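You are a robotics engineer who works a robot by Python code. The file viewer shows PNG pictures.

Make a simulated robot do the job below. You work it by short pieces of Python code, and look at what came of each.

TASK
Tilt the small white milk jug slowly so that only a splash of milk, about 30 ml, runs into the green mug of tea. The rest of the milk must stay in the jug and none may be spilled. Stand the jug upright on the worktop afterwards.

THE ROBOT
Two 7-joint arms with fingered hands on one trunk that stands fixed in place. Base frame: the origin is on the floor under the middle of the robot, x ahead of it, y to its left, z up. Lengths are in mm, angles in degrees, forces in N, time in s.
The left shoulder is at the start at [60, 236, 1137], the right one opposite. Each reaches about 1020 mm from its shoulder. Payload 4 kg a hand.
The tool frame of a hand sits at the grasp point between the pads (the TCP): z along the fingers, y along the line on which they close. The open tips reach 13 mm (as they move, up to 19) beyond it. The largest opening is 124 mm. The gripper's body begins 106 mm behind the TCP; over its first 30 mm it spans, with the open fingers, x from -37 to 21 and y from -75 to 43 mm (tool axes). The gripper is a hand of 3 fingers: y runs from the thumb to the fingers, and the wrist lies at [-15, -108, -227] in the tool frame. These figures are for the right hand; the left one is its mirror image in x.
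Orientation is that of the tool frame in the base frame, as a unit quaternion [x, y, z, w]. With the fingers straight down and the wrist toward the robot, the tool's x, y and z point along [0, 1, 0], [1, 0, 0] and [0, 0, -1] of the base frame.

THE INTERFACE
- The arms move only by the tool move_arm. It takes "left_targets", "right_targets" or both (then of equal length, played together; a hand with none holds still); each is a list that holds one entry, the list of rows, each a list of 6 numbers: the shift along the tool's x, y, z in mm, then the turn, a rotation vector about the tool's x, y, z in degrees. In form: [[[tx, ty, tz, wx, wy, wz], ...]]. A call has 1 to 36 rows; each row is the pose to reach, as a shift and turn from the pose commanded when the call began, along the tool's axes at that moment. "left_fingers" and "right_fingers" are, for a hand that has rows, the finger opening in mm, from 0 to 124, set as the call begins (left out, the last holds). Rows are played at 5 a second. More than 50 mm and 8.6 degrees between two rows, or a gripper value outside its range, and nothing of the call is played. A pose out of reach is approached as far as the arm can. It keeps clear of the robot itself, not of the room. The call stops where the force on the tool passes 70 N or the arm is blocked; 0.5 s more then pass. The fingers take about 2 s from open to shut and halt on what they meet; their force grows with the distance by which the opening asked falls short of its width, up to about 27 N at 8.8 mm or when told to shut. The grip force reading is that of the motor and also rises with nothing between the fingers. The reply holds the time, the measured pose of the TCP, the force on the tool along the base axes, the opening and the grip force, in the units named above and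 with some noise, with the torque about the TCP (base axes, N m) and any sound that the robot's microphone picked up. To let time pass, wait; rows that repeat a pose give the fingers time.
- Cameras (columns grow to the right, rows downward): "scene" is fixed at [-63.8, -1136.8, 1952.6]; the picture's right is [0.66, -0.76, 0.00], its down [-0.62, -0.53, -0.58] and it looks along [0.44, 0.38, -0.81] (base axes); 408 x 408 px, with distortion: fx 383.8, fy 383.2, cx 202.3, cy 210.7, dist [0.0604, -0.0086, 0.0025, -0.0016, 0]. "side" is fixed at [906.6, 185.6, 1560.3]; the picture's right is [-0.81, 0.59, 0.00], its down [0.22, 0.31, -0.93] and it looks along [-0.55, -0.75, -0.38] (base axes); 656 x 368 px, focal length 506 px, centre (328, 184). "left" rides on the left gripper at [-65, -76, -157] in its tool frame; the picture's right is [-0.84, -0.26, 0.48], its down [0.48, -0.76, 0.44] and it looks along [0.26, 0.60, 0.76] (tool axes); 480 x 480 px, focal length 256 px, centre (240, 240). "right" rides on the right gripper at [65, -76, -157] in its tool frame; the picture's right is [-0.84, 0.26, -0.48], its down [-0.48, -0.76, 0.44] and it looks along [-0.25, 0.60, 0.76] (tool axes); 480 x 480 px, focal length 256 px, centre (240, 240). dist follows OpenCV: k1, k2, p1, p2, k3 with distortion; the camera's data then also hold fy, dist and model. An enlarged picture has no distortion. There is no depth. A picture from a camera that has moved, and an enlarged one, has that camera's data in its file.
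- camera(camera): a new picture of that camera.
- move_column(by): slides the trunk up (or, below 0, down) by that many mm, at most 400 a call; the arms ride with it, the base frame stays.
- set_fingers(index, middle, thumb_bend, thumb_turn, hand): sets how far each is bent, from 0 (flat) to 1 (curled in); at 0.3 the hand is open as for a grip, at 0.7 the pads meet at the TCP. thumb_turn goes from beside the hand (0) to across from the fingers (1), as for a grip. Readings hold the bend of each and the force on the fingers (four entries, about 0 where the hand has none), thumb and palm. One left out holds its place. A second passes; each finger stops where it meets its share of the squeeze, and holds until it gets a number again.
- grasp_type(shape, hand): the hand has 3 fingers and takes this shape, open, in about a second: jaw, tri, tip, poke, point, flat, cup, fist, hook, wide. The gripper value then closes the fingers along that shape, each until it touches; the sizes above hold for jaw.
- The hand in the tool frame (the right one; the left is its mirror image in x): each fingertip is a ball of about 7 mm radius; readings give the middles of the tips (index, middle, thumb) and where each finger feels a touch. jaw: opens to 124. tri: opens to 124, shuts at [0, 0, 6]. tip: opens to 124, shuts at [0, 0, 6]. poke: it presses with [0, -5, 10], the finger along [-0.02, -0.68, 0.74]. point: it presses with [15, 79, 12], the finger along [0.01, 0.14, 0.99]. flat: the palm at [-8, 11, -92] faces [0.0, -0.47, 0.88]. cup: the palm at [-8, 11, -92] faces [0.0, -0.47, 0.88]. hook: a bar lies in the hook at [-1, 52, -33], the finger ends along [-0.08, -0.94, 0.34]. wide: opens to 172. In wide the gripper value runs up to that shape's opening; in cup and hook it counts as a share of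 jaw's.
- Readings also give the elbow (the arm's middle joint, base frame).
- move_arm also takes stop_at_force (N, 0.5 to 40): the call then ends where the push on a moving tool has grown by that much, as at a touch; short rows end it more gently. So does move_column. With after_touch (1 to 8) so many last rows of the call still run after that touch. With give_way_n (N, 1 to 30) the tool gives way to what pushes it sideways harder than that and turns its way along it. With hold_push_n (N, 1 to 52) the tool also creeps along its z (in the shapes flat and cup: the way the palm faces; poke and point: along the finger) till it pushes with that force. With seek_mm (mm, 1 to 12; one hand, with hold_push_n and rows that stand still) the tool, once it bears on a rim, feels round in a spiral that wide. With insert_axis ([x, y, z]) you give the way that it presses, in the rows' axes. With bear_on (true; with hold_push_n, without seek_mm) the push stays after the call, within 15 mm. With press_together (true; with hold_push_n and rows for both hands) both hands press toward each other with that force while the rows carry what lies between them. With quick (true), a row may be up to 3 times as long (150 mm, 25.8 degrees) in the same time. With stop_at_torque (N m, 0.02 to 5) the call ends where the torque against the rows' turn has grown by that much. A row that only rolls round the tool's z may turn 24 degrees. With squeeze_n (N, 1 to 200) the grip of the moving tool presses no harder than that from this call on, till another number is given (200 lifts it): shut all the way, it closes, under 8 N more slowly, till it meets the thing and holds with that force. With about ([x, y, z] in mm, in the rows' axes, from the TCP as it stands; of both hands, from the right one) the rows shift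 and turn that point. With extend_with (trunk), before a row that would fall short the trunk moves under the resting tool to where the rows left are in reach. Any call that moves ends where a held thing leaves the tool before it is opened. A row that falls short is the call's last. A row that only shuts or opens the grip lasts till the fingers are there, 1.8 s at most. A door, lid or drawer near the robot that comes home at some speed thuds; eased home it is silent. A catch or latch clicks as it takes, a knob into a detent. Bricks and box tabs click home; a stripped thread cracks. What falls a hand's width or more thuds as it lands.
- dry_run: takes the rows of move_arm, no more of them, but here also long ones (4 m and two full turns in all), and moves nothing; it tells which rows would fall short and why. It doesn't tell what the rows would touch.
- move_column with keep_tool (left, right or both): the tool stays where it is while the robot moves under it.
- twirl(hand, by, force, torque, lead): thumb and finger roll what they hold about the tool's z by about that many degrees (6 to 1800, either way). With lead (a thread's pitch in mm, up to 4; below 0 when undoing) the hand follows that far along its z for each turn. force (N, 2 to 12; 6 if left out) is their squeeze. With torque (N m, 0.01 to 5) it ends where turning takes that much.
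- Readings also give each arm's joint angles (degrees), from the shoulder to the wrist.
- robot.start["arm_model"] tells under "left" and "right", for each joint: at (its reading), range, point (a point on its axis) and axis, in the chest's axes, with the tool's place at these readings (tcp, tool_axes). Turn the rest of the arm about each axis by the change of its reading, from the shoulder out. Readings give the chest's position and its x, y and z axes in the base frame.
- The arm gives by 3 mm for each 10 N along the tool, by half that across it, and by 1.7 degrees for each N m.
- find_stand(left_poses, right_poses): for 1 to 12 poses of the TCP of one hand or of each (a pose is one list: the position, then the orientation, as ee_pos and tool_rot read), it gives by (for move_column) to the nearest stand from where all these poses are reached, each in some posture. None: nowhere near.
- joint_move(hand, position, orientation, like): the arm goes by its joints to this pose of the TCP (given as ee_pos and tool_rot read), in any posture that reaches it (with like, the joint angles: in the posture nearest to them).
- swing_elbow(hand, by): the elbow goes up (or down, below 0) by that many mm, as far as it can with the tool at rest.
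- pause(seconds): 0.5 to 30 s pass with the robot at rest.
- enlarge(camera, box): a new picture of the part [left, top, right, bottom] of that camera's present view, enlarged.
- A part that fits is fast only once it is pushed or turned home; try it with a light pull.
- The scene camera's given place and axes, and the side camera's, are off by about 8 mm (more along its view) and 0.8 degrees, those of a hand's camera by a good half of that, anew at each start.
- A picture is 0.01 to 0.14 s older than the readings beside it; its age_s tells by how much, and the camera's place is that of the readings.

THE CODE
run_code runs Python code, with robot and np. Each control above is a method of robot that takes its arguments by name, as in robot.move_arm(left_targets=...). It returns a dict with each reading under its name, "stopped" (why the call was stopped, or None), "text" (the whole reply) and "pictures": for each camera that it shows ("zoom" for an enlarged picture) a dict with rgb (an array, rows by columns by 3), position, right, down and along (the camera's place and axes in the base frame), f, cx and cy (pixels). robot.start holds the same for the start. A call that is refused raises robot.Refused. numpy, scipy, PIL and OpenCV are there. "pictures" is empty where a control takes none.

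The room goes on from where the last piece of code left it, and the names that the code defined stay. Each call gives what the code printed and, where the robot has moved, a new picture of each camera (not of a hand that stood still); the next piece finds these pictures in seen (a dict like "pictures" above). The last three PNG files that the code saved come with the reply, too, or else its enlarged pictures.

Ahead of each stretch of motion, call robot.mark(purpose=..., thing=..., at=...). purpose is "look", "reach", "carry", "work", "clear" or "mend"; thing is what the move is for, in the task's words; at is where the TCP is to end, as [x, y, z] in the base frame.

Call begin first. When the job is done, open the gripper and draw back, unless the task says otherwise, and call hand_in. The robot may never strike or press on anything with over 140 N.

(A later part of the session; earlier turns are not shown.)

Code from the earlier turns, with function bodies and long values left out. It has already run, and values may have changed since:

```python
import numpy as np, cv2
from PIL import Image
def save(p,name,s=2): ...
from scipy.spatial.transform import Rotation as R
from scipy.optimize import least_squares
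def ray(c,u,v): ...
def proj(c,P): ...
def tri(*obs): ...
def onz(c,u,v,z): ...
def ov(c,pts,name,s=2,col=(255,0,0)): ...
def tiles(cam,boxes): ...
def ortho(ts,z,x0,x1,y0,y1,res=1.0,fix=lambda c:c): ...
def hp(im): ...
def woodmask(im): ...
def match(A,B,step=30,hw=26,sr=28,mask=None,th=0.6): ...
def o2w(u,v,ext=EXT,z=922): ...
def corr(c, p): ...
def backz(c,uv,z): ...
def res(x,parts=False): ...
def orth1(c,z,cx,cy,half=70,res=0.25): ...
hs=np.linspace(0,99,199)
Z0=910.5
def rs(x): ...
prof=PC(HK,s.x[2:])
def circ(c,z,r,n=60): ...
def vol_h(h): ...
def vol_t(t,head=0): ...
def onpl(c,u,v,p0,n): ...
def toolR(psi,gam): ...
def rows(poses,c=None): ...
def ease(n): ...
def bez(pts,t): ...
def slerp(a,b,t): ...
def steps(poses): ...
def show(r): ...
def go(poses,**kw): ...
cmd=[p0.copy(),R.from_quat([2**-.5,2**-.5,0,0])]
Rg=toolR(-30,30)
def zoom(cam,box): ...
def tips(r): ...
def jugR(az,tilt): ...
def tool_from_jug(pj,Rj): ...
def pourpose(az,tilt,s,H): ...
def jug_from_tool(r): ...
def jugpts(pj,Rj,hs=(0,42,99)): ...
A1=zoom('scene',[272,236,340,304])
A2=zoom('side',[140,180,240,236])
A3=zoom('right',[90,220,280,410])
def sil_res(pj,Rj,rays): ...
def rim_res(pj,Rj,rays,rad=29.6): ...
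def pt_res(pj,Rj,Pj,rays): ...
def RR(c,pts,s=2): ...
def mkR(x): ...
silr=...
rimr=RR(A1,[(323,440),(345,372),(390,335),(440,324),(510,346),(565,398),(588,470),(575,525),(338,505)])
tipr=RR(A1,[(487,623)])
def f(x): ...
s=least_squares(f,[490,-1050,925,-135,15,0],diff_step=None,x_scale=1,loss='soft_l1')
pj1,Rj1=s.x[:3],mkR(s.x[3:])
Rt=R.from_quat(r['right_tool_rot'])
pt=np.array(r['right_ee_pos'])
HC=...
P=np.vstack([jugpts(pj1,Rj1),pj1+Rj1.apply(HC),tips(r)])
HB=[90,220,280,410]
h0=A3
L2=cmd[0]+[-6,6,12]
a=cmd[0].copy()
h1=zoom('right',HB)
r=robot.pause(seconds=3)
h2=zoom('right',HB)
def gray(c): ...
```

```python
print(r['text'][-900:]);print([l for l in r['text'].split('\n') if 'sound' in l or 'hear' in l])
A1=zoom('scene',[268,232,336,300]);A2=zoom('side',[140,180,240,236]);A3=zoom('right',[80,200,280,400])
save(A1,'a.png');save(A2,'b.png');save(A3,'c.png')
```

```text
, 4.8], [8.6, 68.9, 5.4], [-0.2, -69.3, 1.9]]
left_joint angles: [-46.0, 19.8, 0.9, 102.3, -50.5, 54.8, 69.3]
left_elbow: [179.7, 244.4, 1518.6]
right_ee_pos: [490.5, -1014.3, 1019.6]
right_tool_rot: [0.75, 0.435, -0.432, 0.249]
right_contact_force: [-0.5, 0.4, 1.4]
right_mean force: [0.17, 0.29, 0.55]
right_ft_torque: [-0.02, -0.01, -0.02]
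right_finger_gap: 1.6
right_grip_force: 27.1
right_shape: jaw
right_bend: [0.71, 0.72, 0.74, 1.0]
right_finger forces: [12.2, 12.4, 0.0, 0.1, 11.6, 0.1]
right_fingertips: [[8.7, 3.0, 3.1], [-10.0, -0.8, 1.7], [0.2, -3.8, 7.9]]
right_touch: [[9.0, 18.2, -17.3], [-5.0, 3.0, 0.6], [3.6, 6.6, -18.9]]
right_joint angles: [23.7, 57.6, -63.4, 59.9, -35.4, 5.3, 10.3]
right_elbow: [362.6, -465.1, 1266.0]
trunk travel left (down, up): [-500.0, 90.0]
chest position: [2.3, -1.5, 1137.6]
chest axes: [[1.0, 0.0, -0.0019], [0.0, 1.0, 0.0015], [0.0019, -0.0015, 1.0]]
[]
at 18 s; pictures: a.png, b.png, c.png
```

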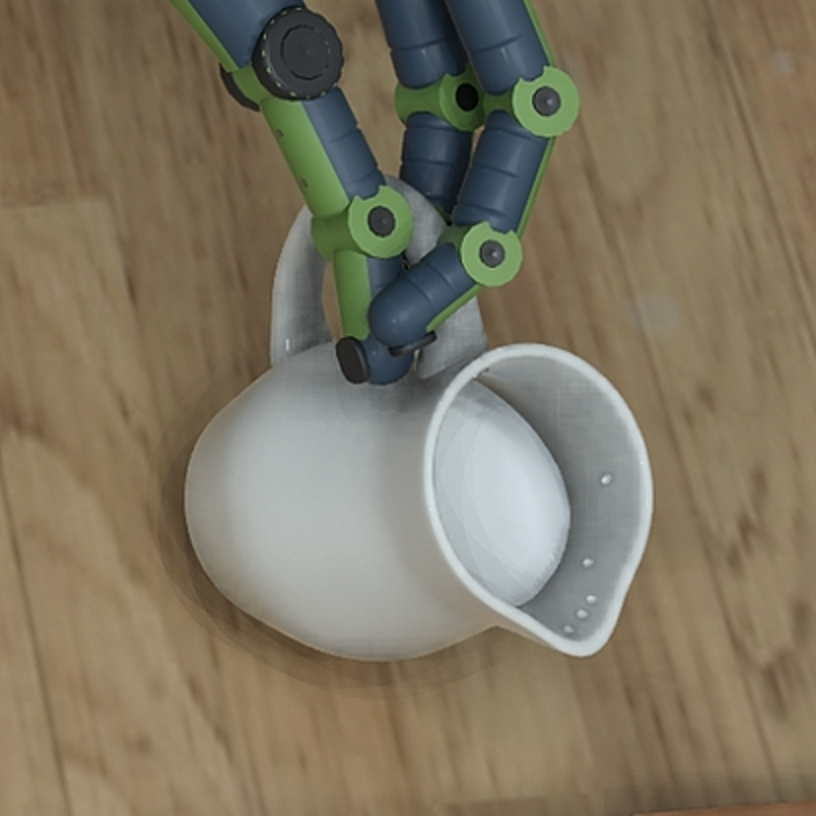

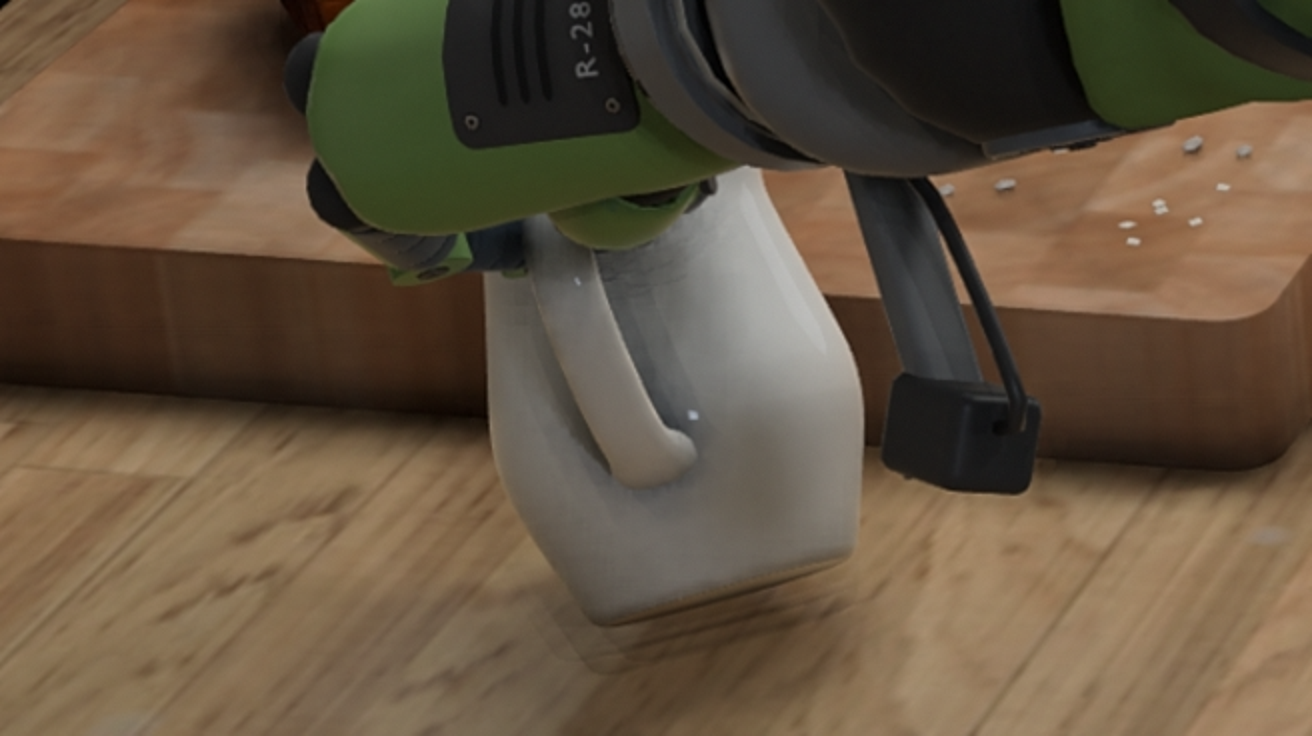

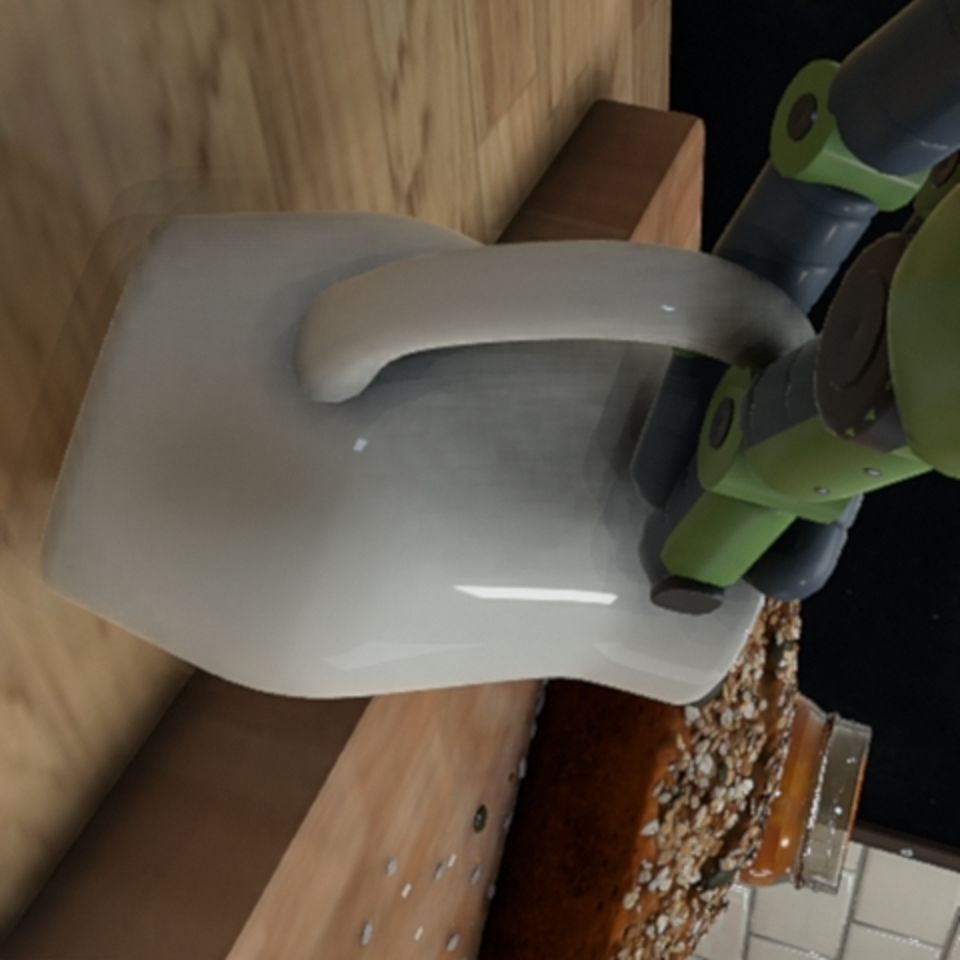

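```python
silr=RR(A1,[(185,497),(200,435),(245,388),(205,570),(270,625),(340,655),(400,659),(460,640)])+RR(A2,[(487,330),(492,440),(530,535),(592,617),(720,597),(850,556),(861,480),(861,390),(830,315),(770,205)])+RR(A3,[(170,218),(260,212),(390,214),(470,238),(130,280),(85,400),(43,560),(120,625),(240,686),(340,698),(470,685),(570,679)])
rimr=RR(A1,[(428,470),(440,410),(475,365),(525,349),(580,368),(625,420),(647,490),(640,545),(442,540)])
tipr=RR(A1,[(586,650)])
s=least_squares(f,[470,-1030,925,-135,20,-15],loss='soft_l1');print(s.x.round(1),s.fun.round(1))
pj1,Rj1=s.x[:3],mkR(s.x[3:]);ax=Rj1.apply([0,0,1]);print('axis',ax,np.degrees(np.arccos(ax[2])),np.degrees(np.arctan2(ax[1],ax[0])))
Rt=R.from_quat(r['right_tool_rot']);pt=np.array(r['right_ee_pos'])
print('tips in jug',Rj1.inv().apply(tips(r)-pj1).round(1))
print('touch in jug',Rj1.inv().apply(pt+Rt.apply(r['right_touch'])-pj1).round(1))
E=pj1+Rj1.apply(circ((0,0),0.5,27.5));low=E[E[:,2].argmin()];print('lowest',low)
print('handle in tool',Rt.inv().apply(pj1+Rj1.apply(HC)-pt).round(1))
print('com',pj1+Rj1.apply([0,0,42]))
P=np.vstack([jugpts(pj1,Rj1),pj1+Rj1.apply(HC),tips(r)])
ov(A1,P,'a.png');ov(A2,P,'b.png');ov(A3,P,'c.png')
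```

```text
[  483.6 -1008.6   924.4  -124.     27.3   -16.1] [-0.1  0.1  0.1 -0.3 -0.4 -0.3 -0.2 -0.2  0.4  0.2  0.4  0.2 -0.5 -0.1
 -0.3 -0.3 -0.8 -0.6  0.2 -0.2 -0.6 -1.   0.1  0.3  0.4  0.7  0.9  0.4
  0.7  0.9 -0.1 -0.1  0.   0.  -0.3 -0.3  0.5  0.5  0.2  0.4 -0.3  0.2]
axis [-0.01648743 -0.52054828  0.85367304] 31.38655451038494 -91.81413431477725
tips in jug [[-40.4  -9.8  76.3]
 [-40.7 -18.1  93.5]
 [-34.8 -18.1  82.7]]
touch in jug [[-61.8   3.5  80.3]
 [-42.3 -13.3  89.6]
 [-62.4  -9.1  82.8]]
lowest [  483.66928461 -1032.38023353   910.55691464]
handle in tool [[  4.4  13.3  14.7]
 [ -0.8  15.6   1.6]
 [  1.   16.2 -11.8]
 [  8.2  15.2 -22.3]
 [ 21.   12.3 -26.8]
 [ 35.    8.5 -22.7]
 [ 51.8   3.1  -6.3]
 [ 58.    0.4   9.9]]
com [  482.8900041  -1030.5031113    960.29994565]
at 18 s; pictures: a.png, b.png, c.png
```

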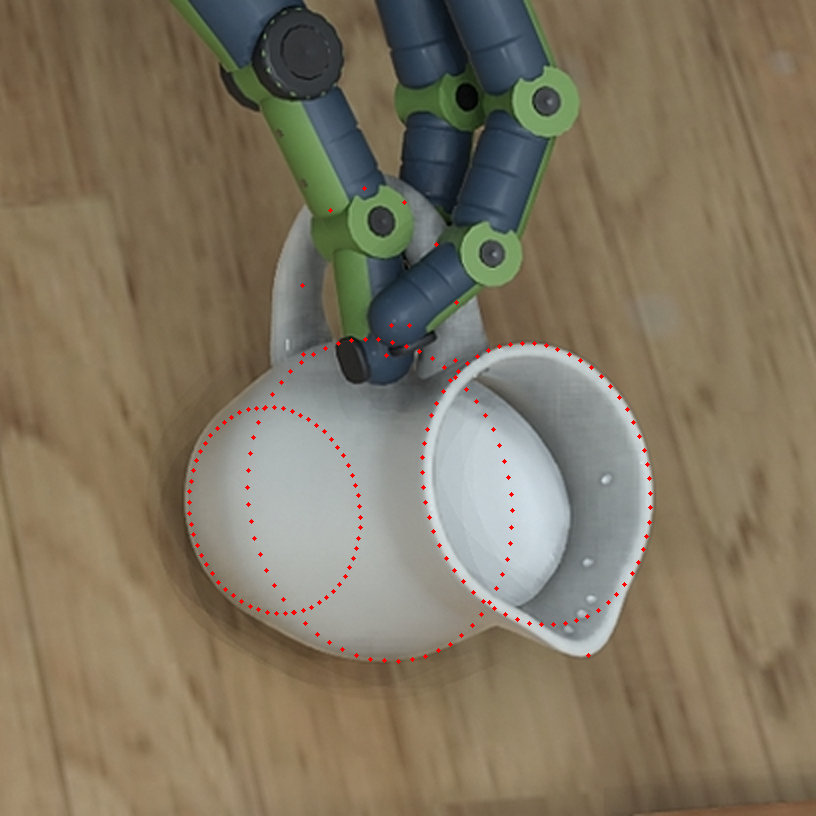

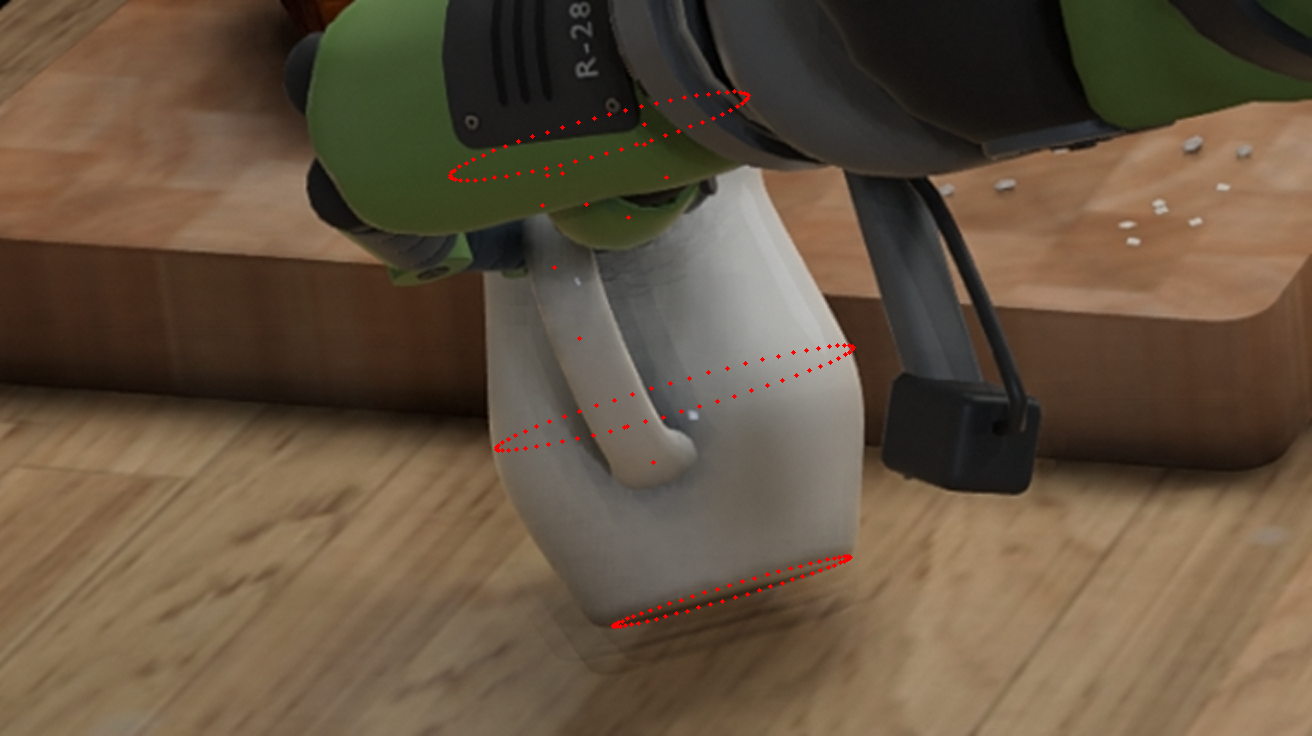

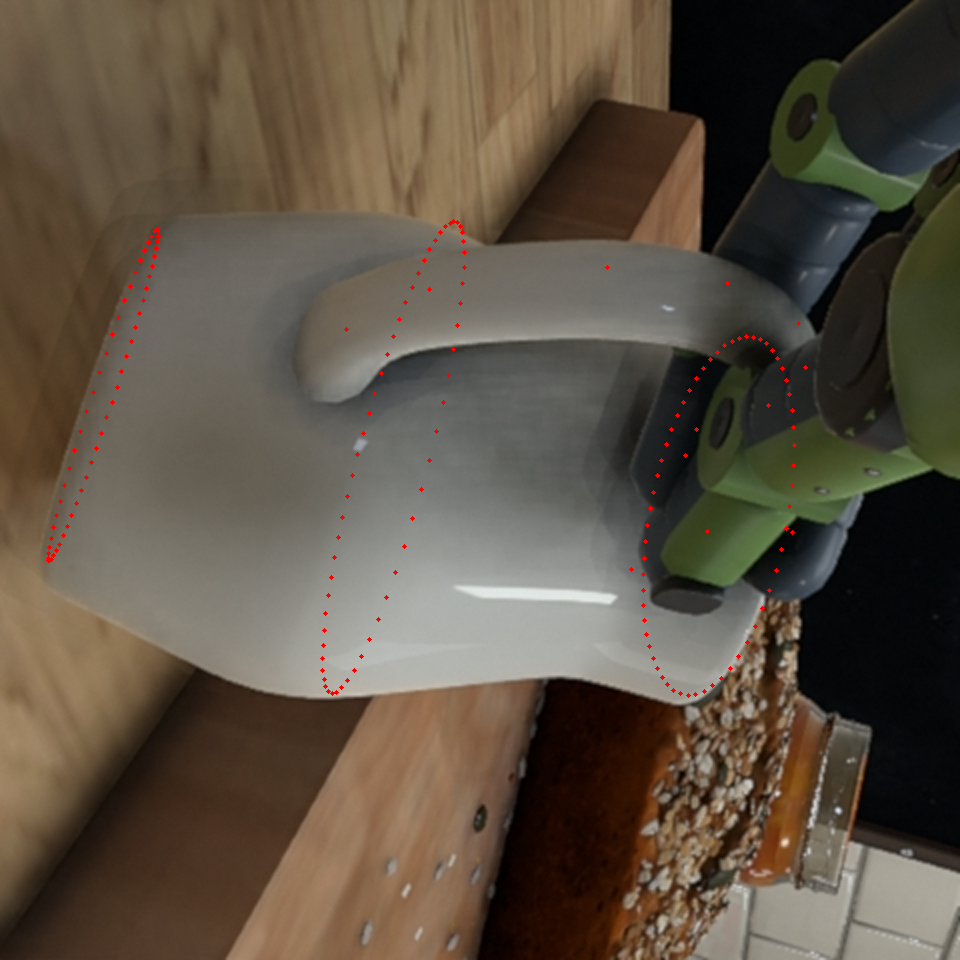

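```python
err=np.array(r['right_ee_pos'])-cmd[0]
kax=np.cross(ax,[0,0,1]);kax/=np.linalg.norm(kax);piv=low-err
c0=[cmd[0].copy(),cmd[1]]
def rig(a):
    Q=R.from_rotvec(kax*np.radians(a));return (piv+Q.apply(c0[0]-piv),Q*c0[1])
poses=[rig(19*t) for t in ease(12)]
cam=poses[-1][0]+err+poses[-1][1].apply([65,-76,-157]);print('camera',cam,cam[2]-Z0)
d=robot.dry_run(right_targets=[rows(poses)]);print(d['text'])
if 'every row' in d['text']:
    robot.mark(purpose='mend',thing='milk jug',at=poses[-1][0].round().tolist())
    r=go(poses);show(r)
    A1=zoom('scene',[266,226,334,294]);A2=zoom('side',[140,184,250,246]);A3=zoom('right',[80,200,280,400])
    save(A1,'a.png');save(A2,'b.png');save(A3,'c.png')
```

```text
camera [ 509.91826257 -798.73074081  968.67337089] 58.1733708920068
every row is in reach
right fingertips at the last pose, as now bent (base frame): [[495.0, -983.0, 998.0], [487.0, -981.0, 1015.0], [484.0, -984.0, 1004.0]]
stopped None
time 20.6
right_ee_pos [492.9, -978.3, 1007.9]
right_tool_rot [0.694, 0.359, -0.503, 0.369]
right_contact_force [0.4, 0.1, 1.4]
right_ft_torque [-0.05, 0.02, -0.03]
right_finger_gap 0.1
right_grip_force 27.2
right_shape jaw
right_bend [0.71, 0.73, 0.72, 1.0]
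right_finger forces [16.8, 1.2, 0.1, 0.0, 16.7, 0.0]
right_fingertips [[8.0, 2.3, 3.4], [-10.8, -4.3, 1.8], [1.0, -5.4, 7.5]]
right_touch [[9.5, 18.7, -17.4], [-3.0, 16.2, -6.2], [5.6, 6.7, -19.1]]
right_joint angles [15.0, 93.0, -108.9, 73.7, -8.5, -7.6, 30.3]
right_elbow [432.6, -364.4, 1084.1]
right joints allow a turn about the tool's z of [80.0, -30.0]
chest position [2.5, -1.2, 1137.6]
err [-1.1  2.5  3.3] [-0.08  0.22  0.29]
at 21 s; pictures: scene, right, side, a.png, b.png, c.png
```

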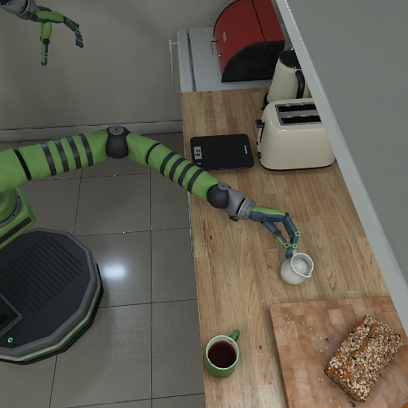

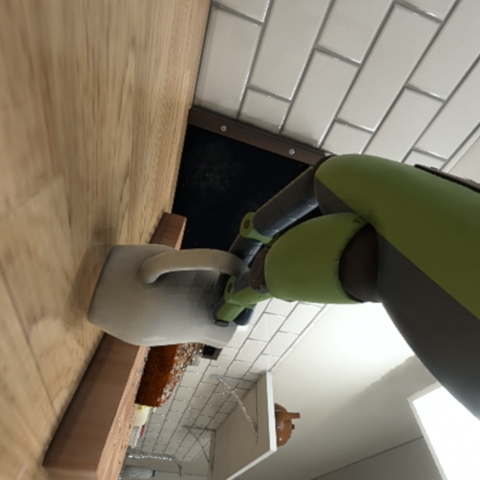

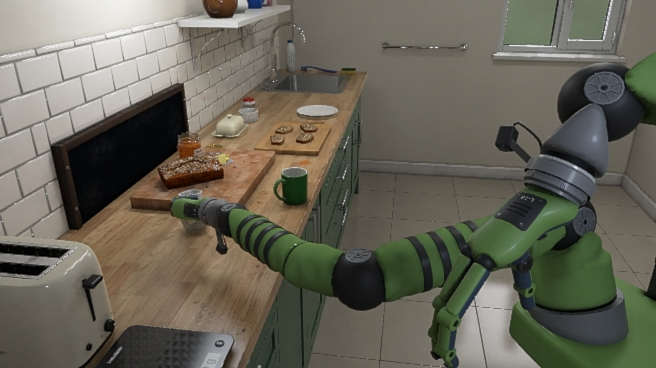

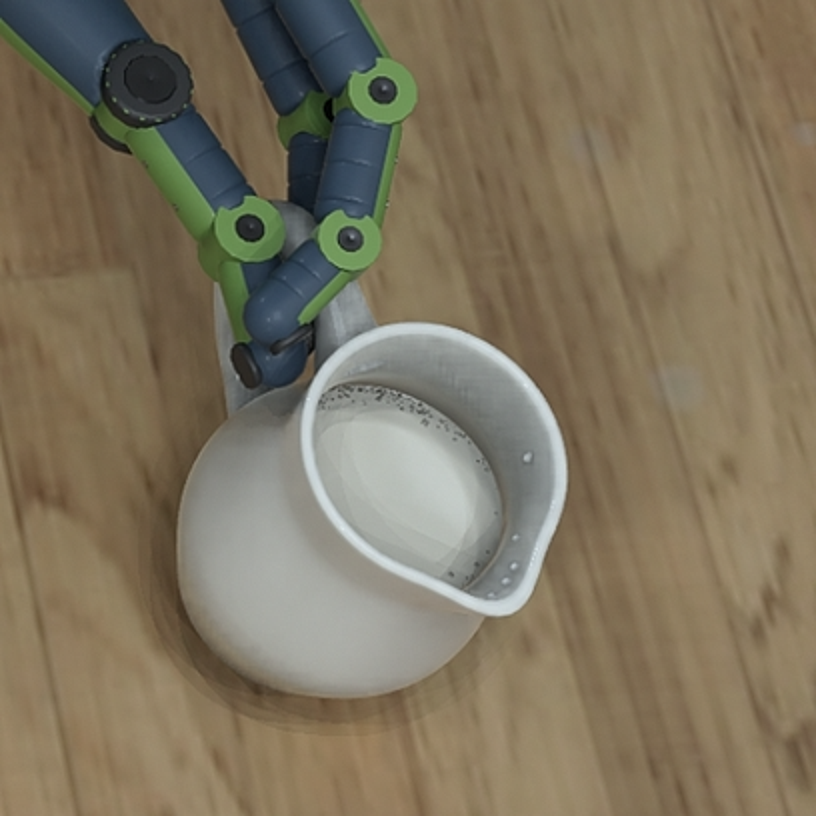

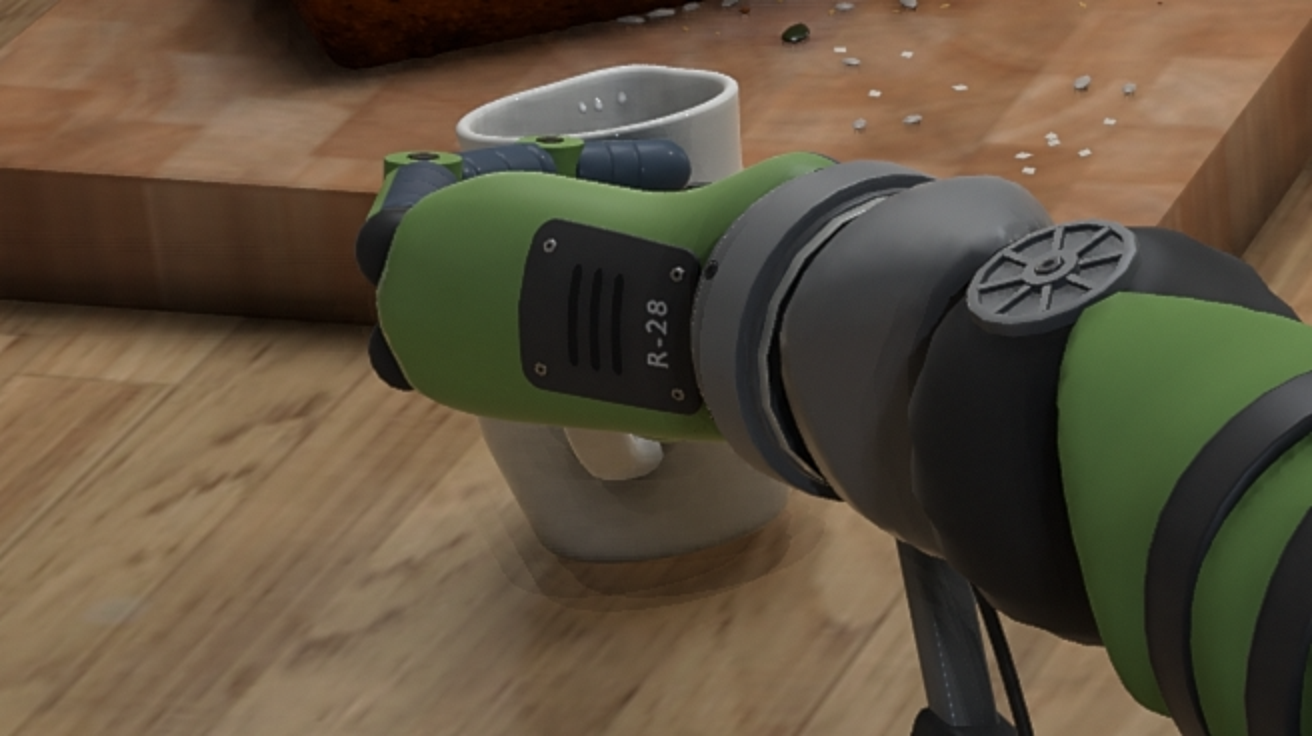

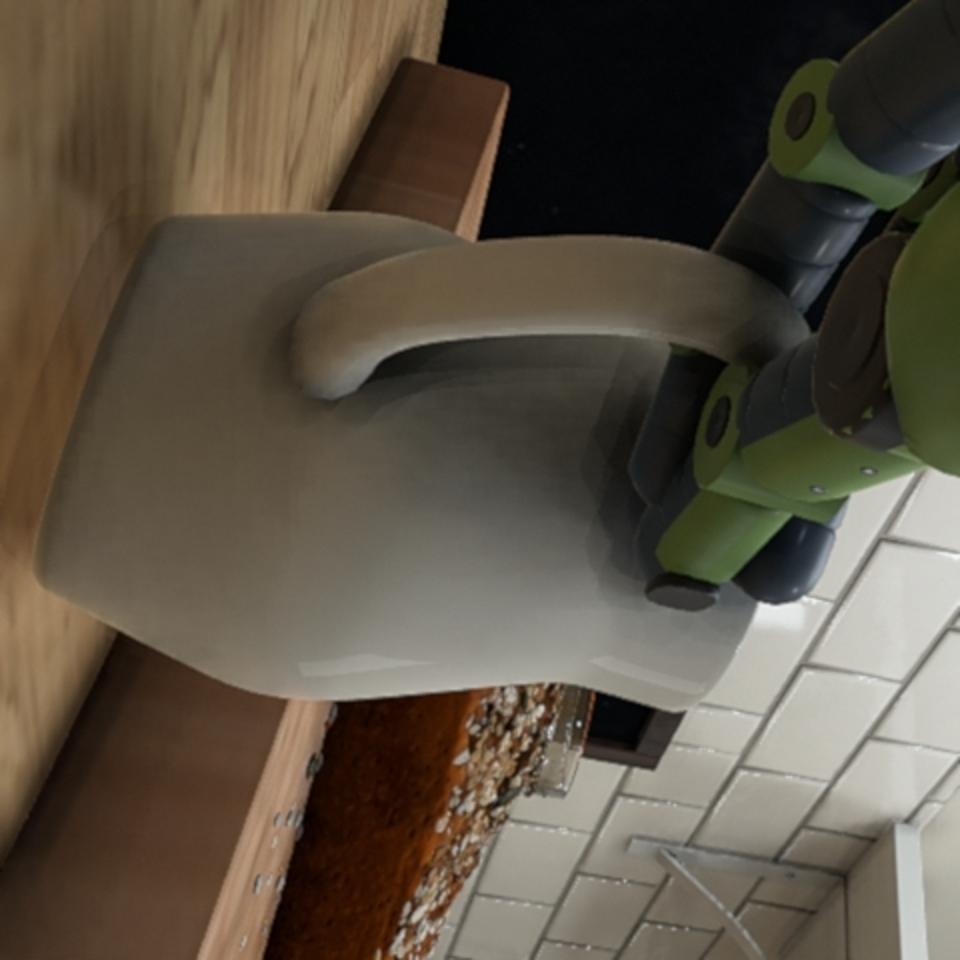

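```python
Rt=R.from_quat(r['right_tool_rot']);pt=np.array(r['right_ee_pos'])
pin=pt+Rt.apply([7.5,12.5,-18]);lowp=low+[0,2,0]
c1=[cmd[0].copy(),cmd[1]]
def arc(a): return (c1[0]+(lowp+R.from_rotvec(kax*np.radians(a)).apply(pin-lowp)-pin),c1[1])
poses=[arc(12*t) for t in ease(9)]
print(poses[-1][0]-c1[0])
robot.mark(purpose='mend',thing='milk jug',at=poses[-1][0].round().tolist())
r=go(poses,squeeze_n=9,stop_at_force=10);show(r)
A1=zoom('scene',[260,222,328,290]);A2=zoom('side',[140,184,270,257]);A3=zoom('right',[80,200,280,400])
save(A1,'a.png');save(A2,'b.png');save(A3,'c.png')
```

```text
[  0.58767588  18.55435657 -15.36123989]
stopped None
time 22.7
right_ee_pos [491.6, -961.6, 994.2]
right_tool_rot [0.693, 0.358, -0.504, 0.37]
right_contact_force [0.6, -0.1, 3.7]
right_ft_torque [-0.24, 0.14, 0.03]
right_finger_gap 0.1
right_grip_force 9.3
right_shape jaw
right_bend [0.7, 0.72, 0.72, 1.0]
right_finger forces [14.6, 20.9, 0.0, 0.0, 7.6, 0.0]
right_fingertips [[8.5, 3.5, 5.6], [-9.8, -2.9, 1.8], [1.3, -7.1, 7.5]]
right_touch [[10.7, 18.8, -15.2], [-5.7, 10.8, -2.6], [8.4, 6.1, -18.6]]
right_joint angles [13.4, 96.2, -109.9, 76.9, -6.7, -8.0, 31.0]
right_elbow [437.0, -345.2, 1065.8]
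right joints allow a turn about the tool's z of [90.0, -40.0]
chest position [2.5, -1.0, 1137.6]
err [-2.9  0.7  5. ] [-0.3   0.27  0.26]
at 23 s; pictures: scene, right, side, a.png, b.png, c.png
```

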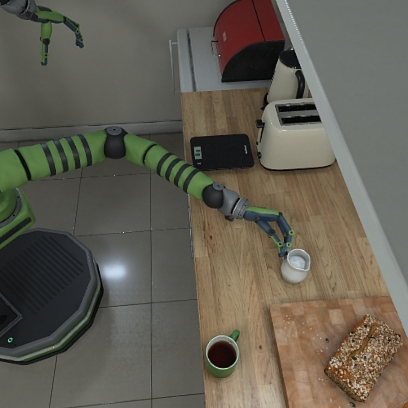

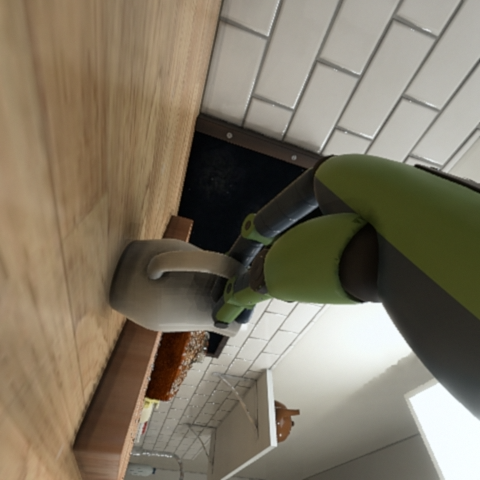

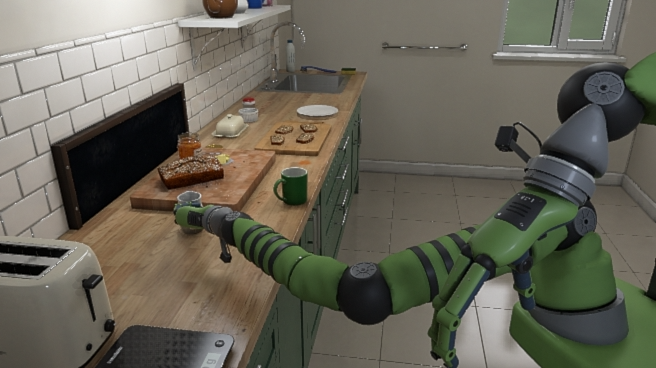

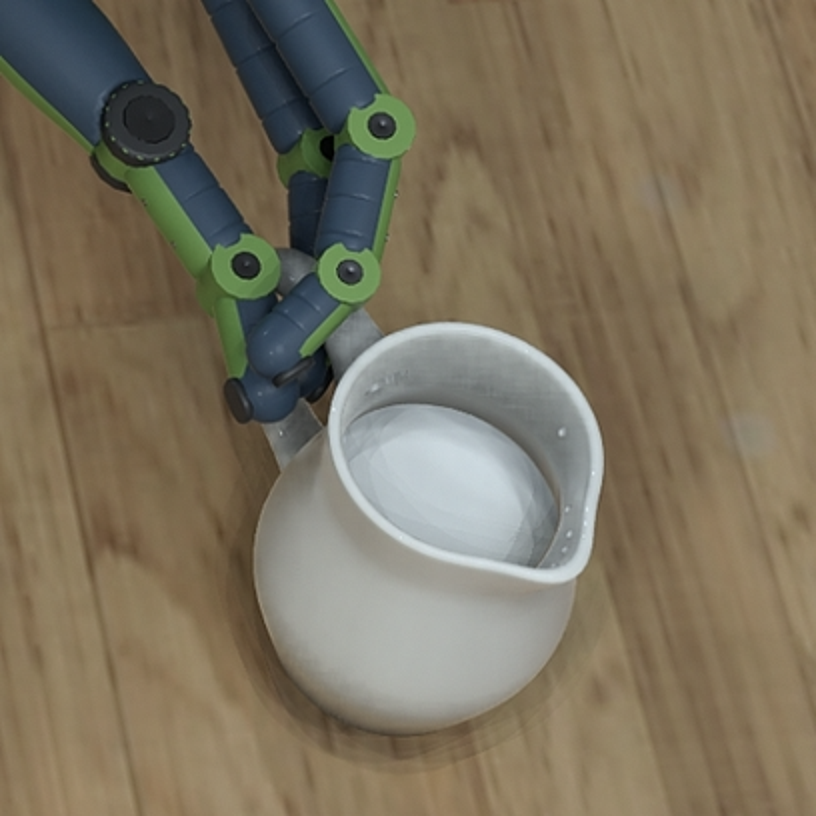

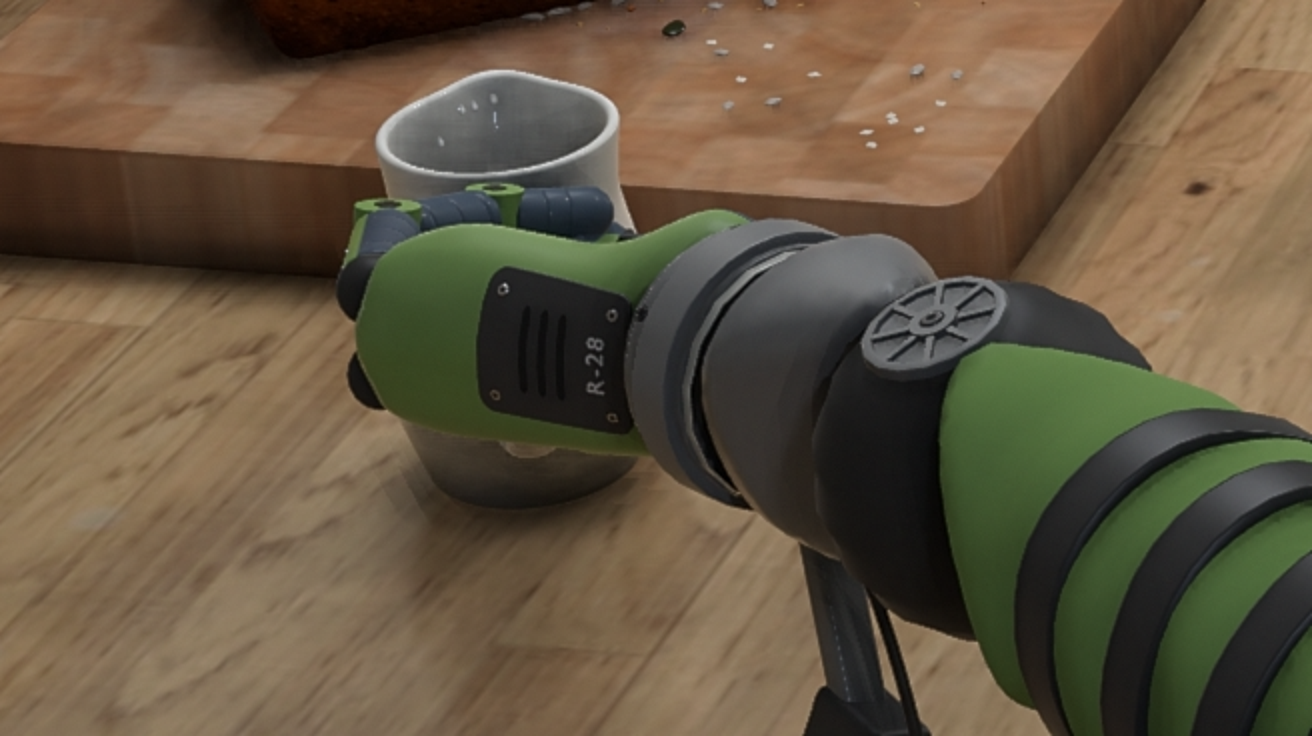

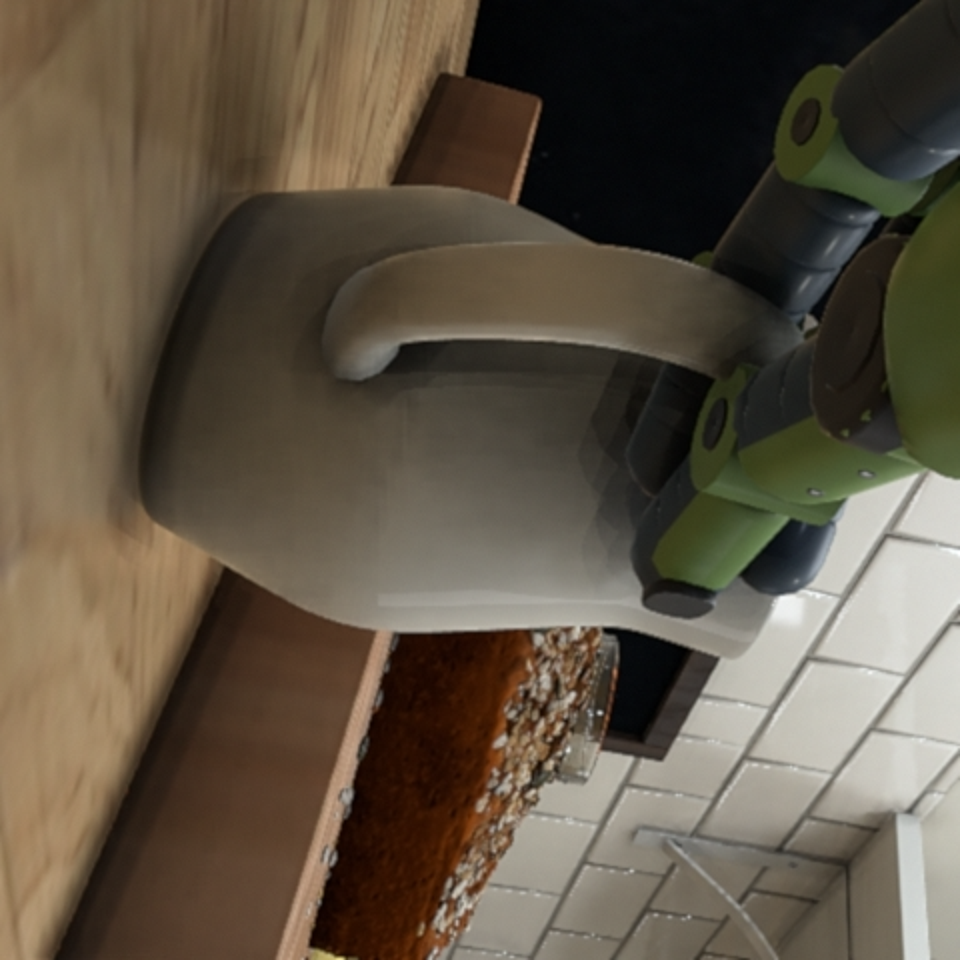

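```python
silr=RR(A1,[(254,570),(265,510),(285,468),(272,640),(330,710),(400,735),(470,718),(545,660),(572,600)])+RR(A2,[(405,425),(435,480),(510,509),(580,498),(630,468),(384,185),(621,190)])+RR(A3,[(255,195),(340,190),(440,186),(520,205),(580,237),(200,260),(155,380),(141,480),(160,523),(230,570),(320,614),(420,633),(510,630)])
rimr=RR(A1,[(334,430),(352,375),(400,337),(455,327),(520,343),(570,385),(596,445),(355,492),(400,535)])+RR(A2,[(381,150),(420,174),(480,178),(560,163),(612,120)])
tipr=RR(A1,[(570,573)])+RR(A2,[(497,73)])
s=least_squares(f,[485,-1010,911,-105,0,0],loss='soft_l1');print(s.x.round(1),s.fun.round(1))
pj1,Rj1=s.x[:3],mkR(s.x[3:]);ax=Rj1.apply([0,0,1]);print('axis',ax,np.degrees(np.arccos(ax[2])),np.degrees(np.arctan2(ax[1],ax[0])))
Rt=R.from_quat(r['right_tool_rot']);pt=np.array(r['right_ee_pos'])
print('tips in jug',Rj1.inv().apply(tips(r)-pj1).round(1))
print('handle in tool',Rt.inv().apply(pj1+Rj1.apply(HC)-pt).round(1))
print('axis in tool',Rt.inv().apply(pj1+Rj1.apply([[0,0,40],[0,0,70],[0,0,99]])-pt).round(1))
```

```text
[ 4.9140e+02 -1.0097e+03  9.1090e+02 -1.1150e+02  3.0000e-01 -4.0000e-01] [-0.2 -0.5 -0.5 -0.4 -0.7  0.   0.1  0.2 -0.1 -0.3 -0.1  0.1  0.  -0.1
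  0.2 -0.   1.3  0.1 -0.1 -0.6 -1.   1.1  1.2  1.2  1.2  1.1  0.4 -0.1
  0.2  0.2 -0.3 -0.1  0.4  0.9  0.4 -0.1  0.1  0.1  0.  -0.2 -0.4 -0.1
 -0.1  0.3 -0.7  0.1  0.1  0.1 -0.3]
axis [ 0.00505346 -0.00848216  0.99995126] 0.5657148050648719 -59.21457886546042
tips in jug [[-41.1 -13.6  74.1]
 [-42.  -22.8  91.5]
 [-39.1 -25.4  78.9]]
handle in tool [[  0.4  19.5  14.2]
 [ -2.8  19.    0.3]
 [  1.   17.2 -12.6]
 [  9.7  14.9 -21.6]
 [ 23.1  12.2 -23.6]
 [ 36.6  10.3 -17. ]
 [ 50.9   9.2   2.3]
 [ 54.7   9.9  19.4]]
axis in tool [[ 35.8  16.1  51.8]
 [  6.9  20.9  45.4]
 [-21.1  25.6  39.2]]
at 23 s; pictures: none, as the robot has not moved
```

```python
robot.mark(purpose='mend',thing='milk jug',at=cmd[0].round().tolist())
r=robot.set_fingers(hand='right',middle=0.35);show(r)
A1=zoom('scene',[260,222,328,290]);A3=zoom('right',[80,200,280,400])
P=np.vstack([jugpts(pj1,Rj1),pj1+Rj1.apply(HC),tips(r)])
ov(A1,P,'a.png');ov(A3,P,'c.png')
```

```text
stopped None
time 24.0
right_ee_pos [491.0, -961.3, 993.9]
right_tool_rot [0.694, 0.358, -0.504, 0.369]
right_contact_force [-0.8, 1.0, 3.0]
right_mean force [-0.33, 0.62, 3.09]
right_ft_torque [-0.13, 0.02, 0.0]
right_finger_gap 0.1
right_grip_force 13.4
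right_shape fingers
right_bend [0.7, 0.72, 0.73, 1.0]
right_finger forces [9.4, 11.1, 0.0, 0.0, 5.9, 0.1]
right_fingertips [[9.5, 5.6, 6.2], [-9.5, -0.5, 1.8], [1.1, -6.0, 8.2]]
right_touch [[10.0, 20.3, -16.6], [-5.3, 10.6, -0.1], [5.7, 7.2, -18.4]]
right_joint angles [13.3, 96.1, -109.6, 77.0, -6.7, -8.1, 31.0]
right_elbow [438.0, -346.2, 1065.6]
chest position [2.5, -1.9, 1136.3]
err [-3.5  1.   4.7] [-0.17  0.26  0.16]
at 24 s; pictures: scene, side, a.png, c.png
```

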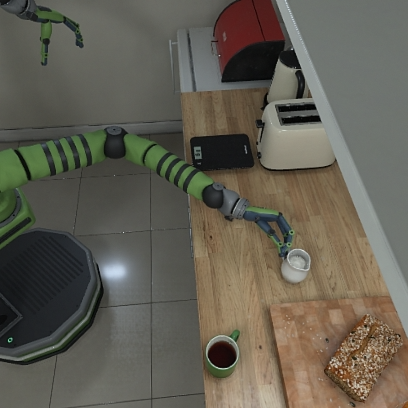

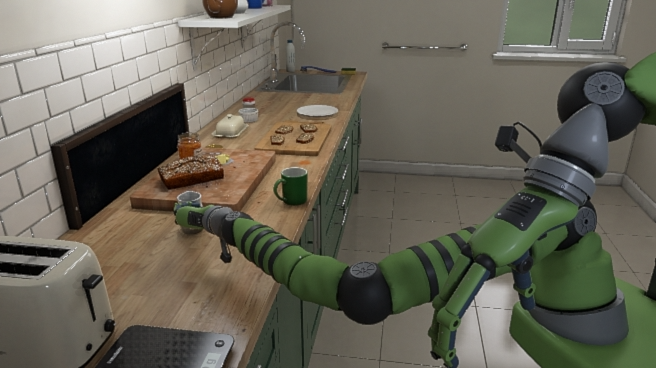

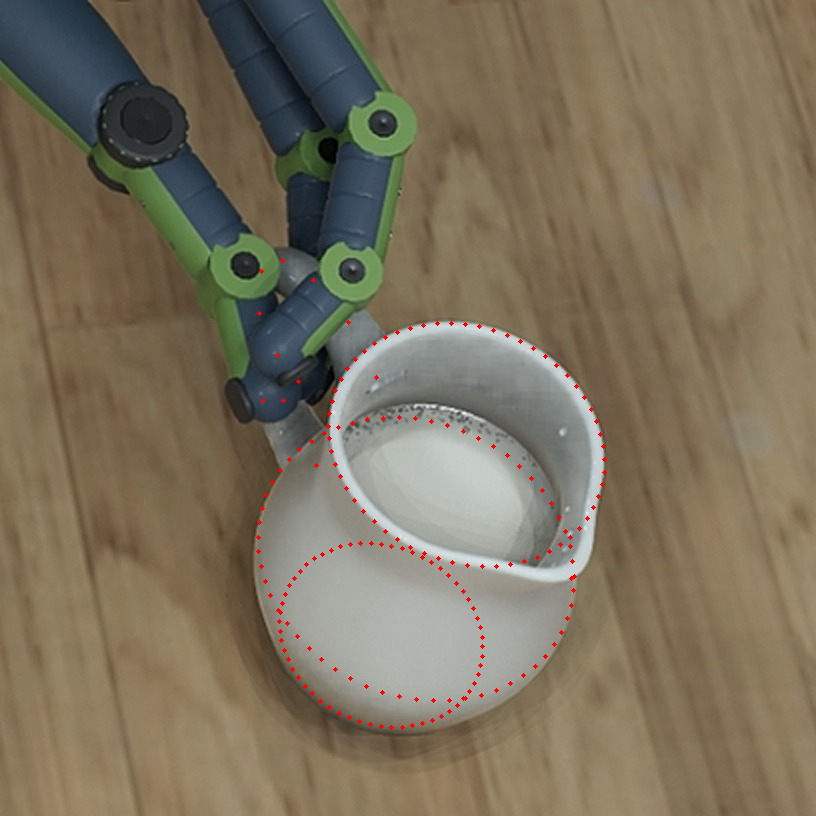

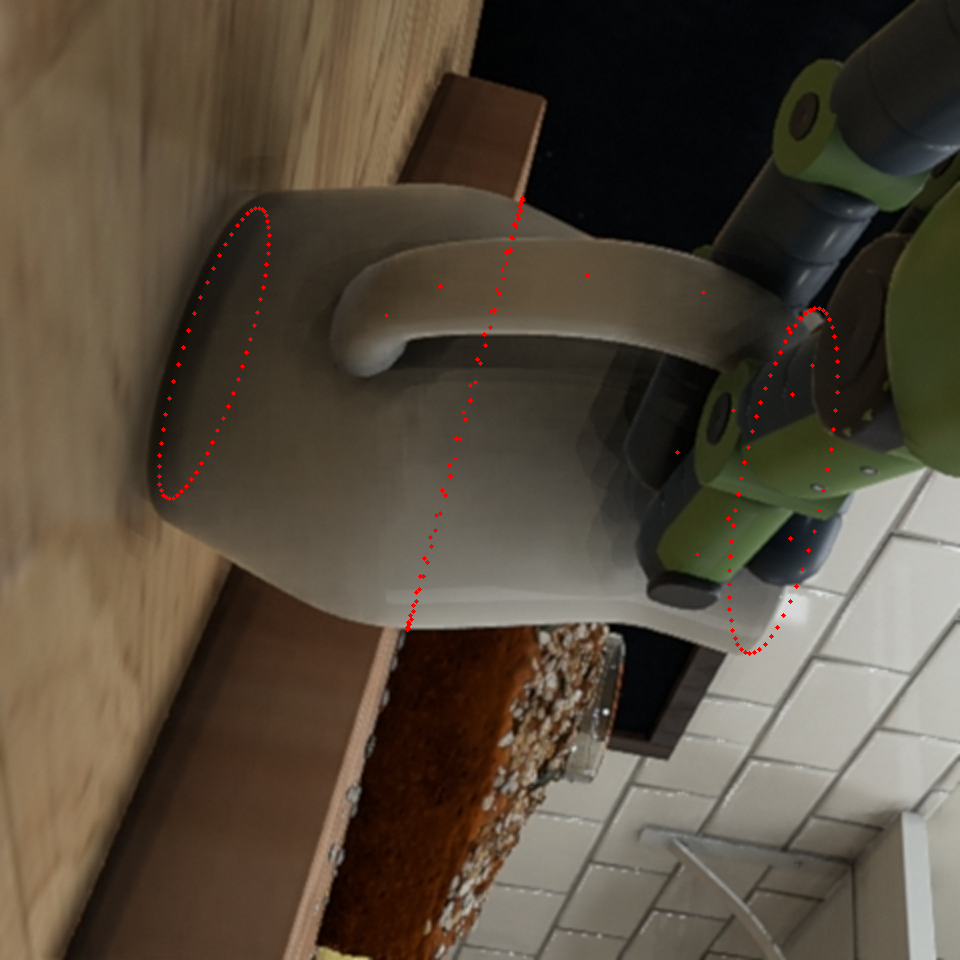

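```python
print([l for l in r['text'].split('\n') if not l.startswith('left')])
save(zoom('scene',[272,236,300,264]),'a.png');save(zoom('right',[190,240,280,330]),'b.png');save(zoom('side',[168,190,214,216]),'c.png')
```

```text
['time: 24.0', 'right_ee_pos: [491.0, -961.3, 993.9]', 'right_tool_rot: [0.694, 0.358, -0.504, 0.369]', 'right_contact_force: [-0.8, 1.0, 3.0]', 'right_mean force: [-0.33, 0.62, 3.09]', 'right_ft_torque: [-0.13, 0.02, 0.0]', 'right_finger_gap: 0.1', 'right_grip_force: 13.4', 'right_shape: fingers', 'right_bend: [0.7, 0.72, 0.73, 1.0]', 'right_finger forces: [9.4, 11.1, 0.0, 0.0, 5.9, 0.1]', 'right_fingertips: [[9.5, 5.6, 6.2], [-9.5, -0.5, 1.8], [1.1, -6.0, 8.2]]', 'right_touch: [[10.0, 20.3, -16.6], [-5.3, 10.6, -0.1], [5.7, 7.2, -18.4]]', 'right_joint angles: [13.3, 96.1, -109.6, 77.0, -6.7, -8.1, 31.0]', 'right_elbow: [438.0, -346.2, 1065.6]', 'trunk travel left (down, up): [-500.0, 90.0]', 'chest position: [2.5, -1.9, 1136.3]', 'chest axes: [[1.0, 0.0, -0.0019], [0.0, 1.0, 0.001], [0.0019, -0.001, 1.0]]']
at 24 s; pictures: a.png, b.png, c.png
```

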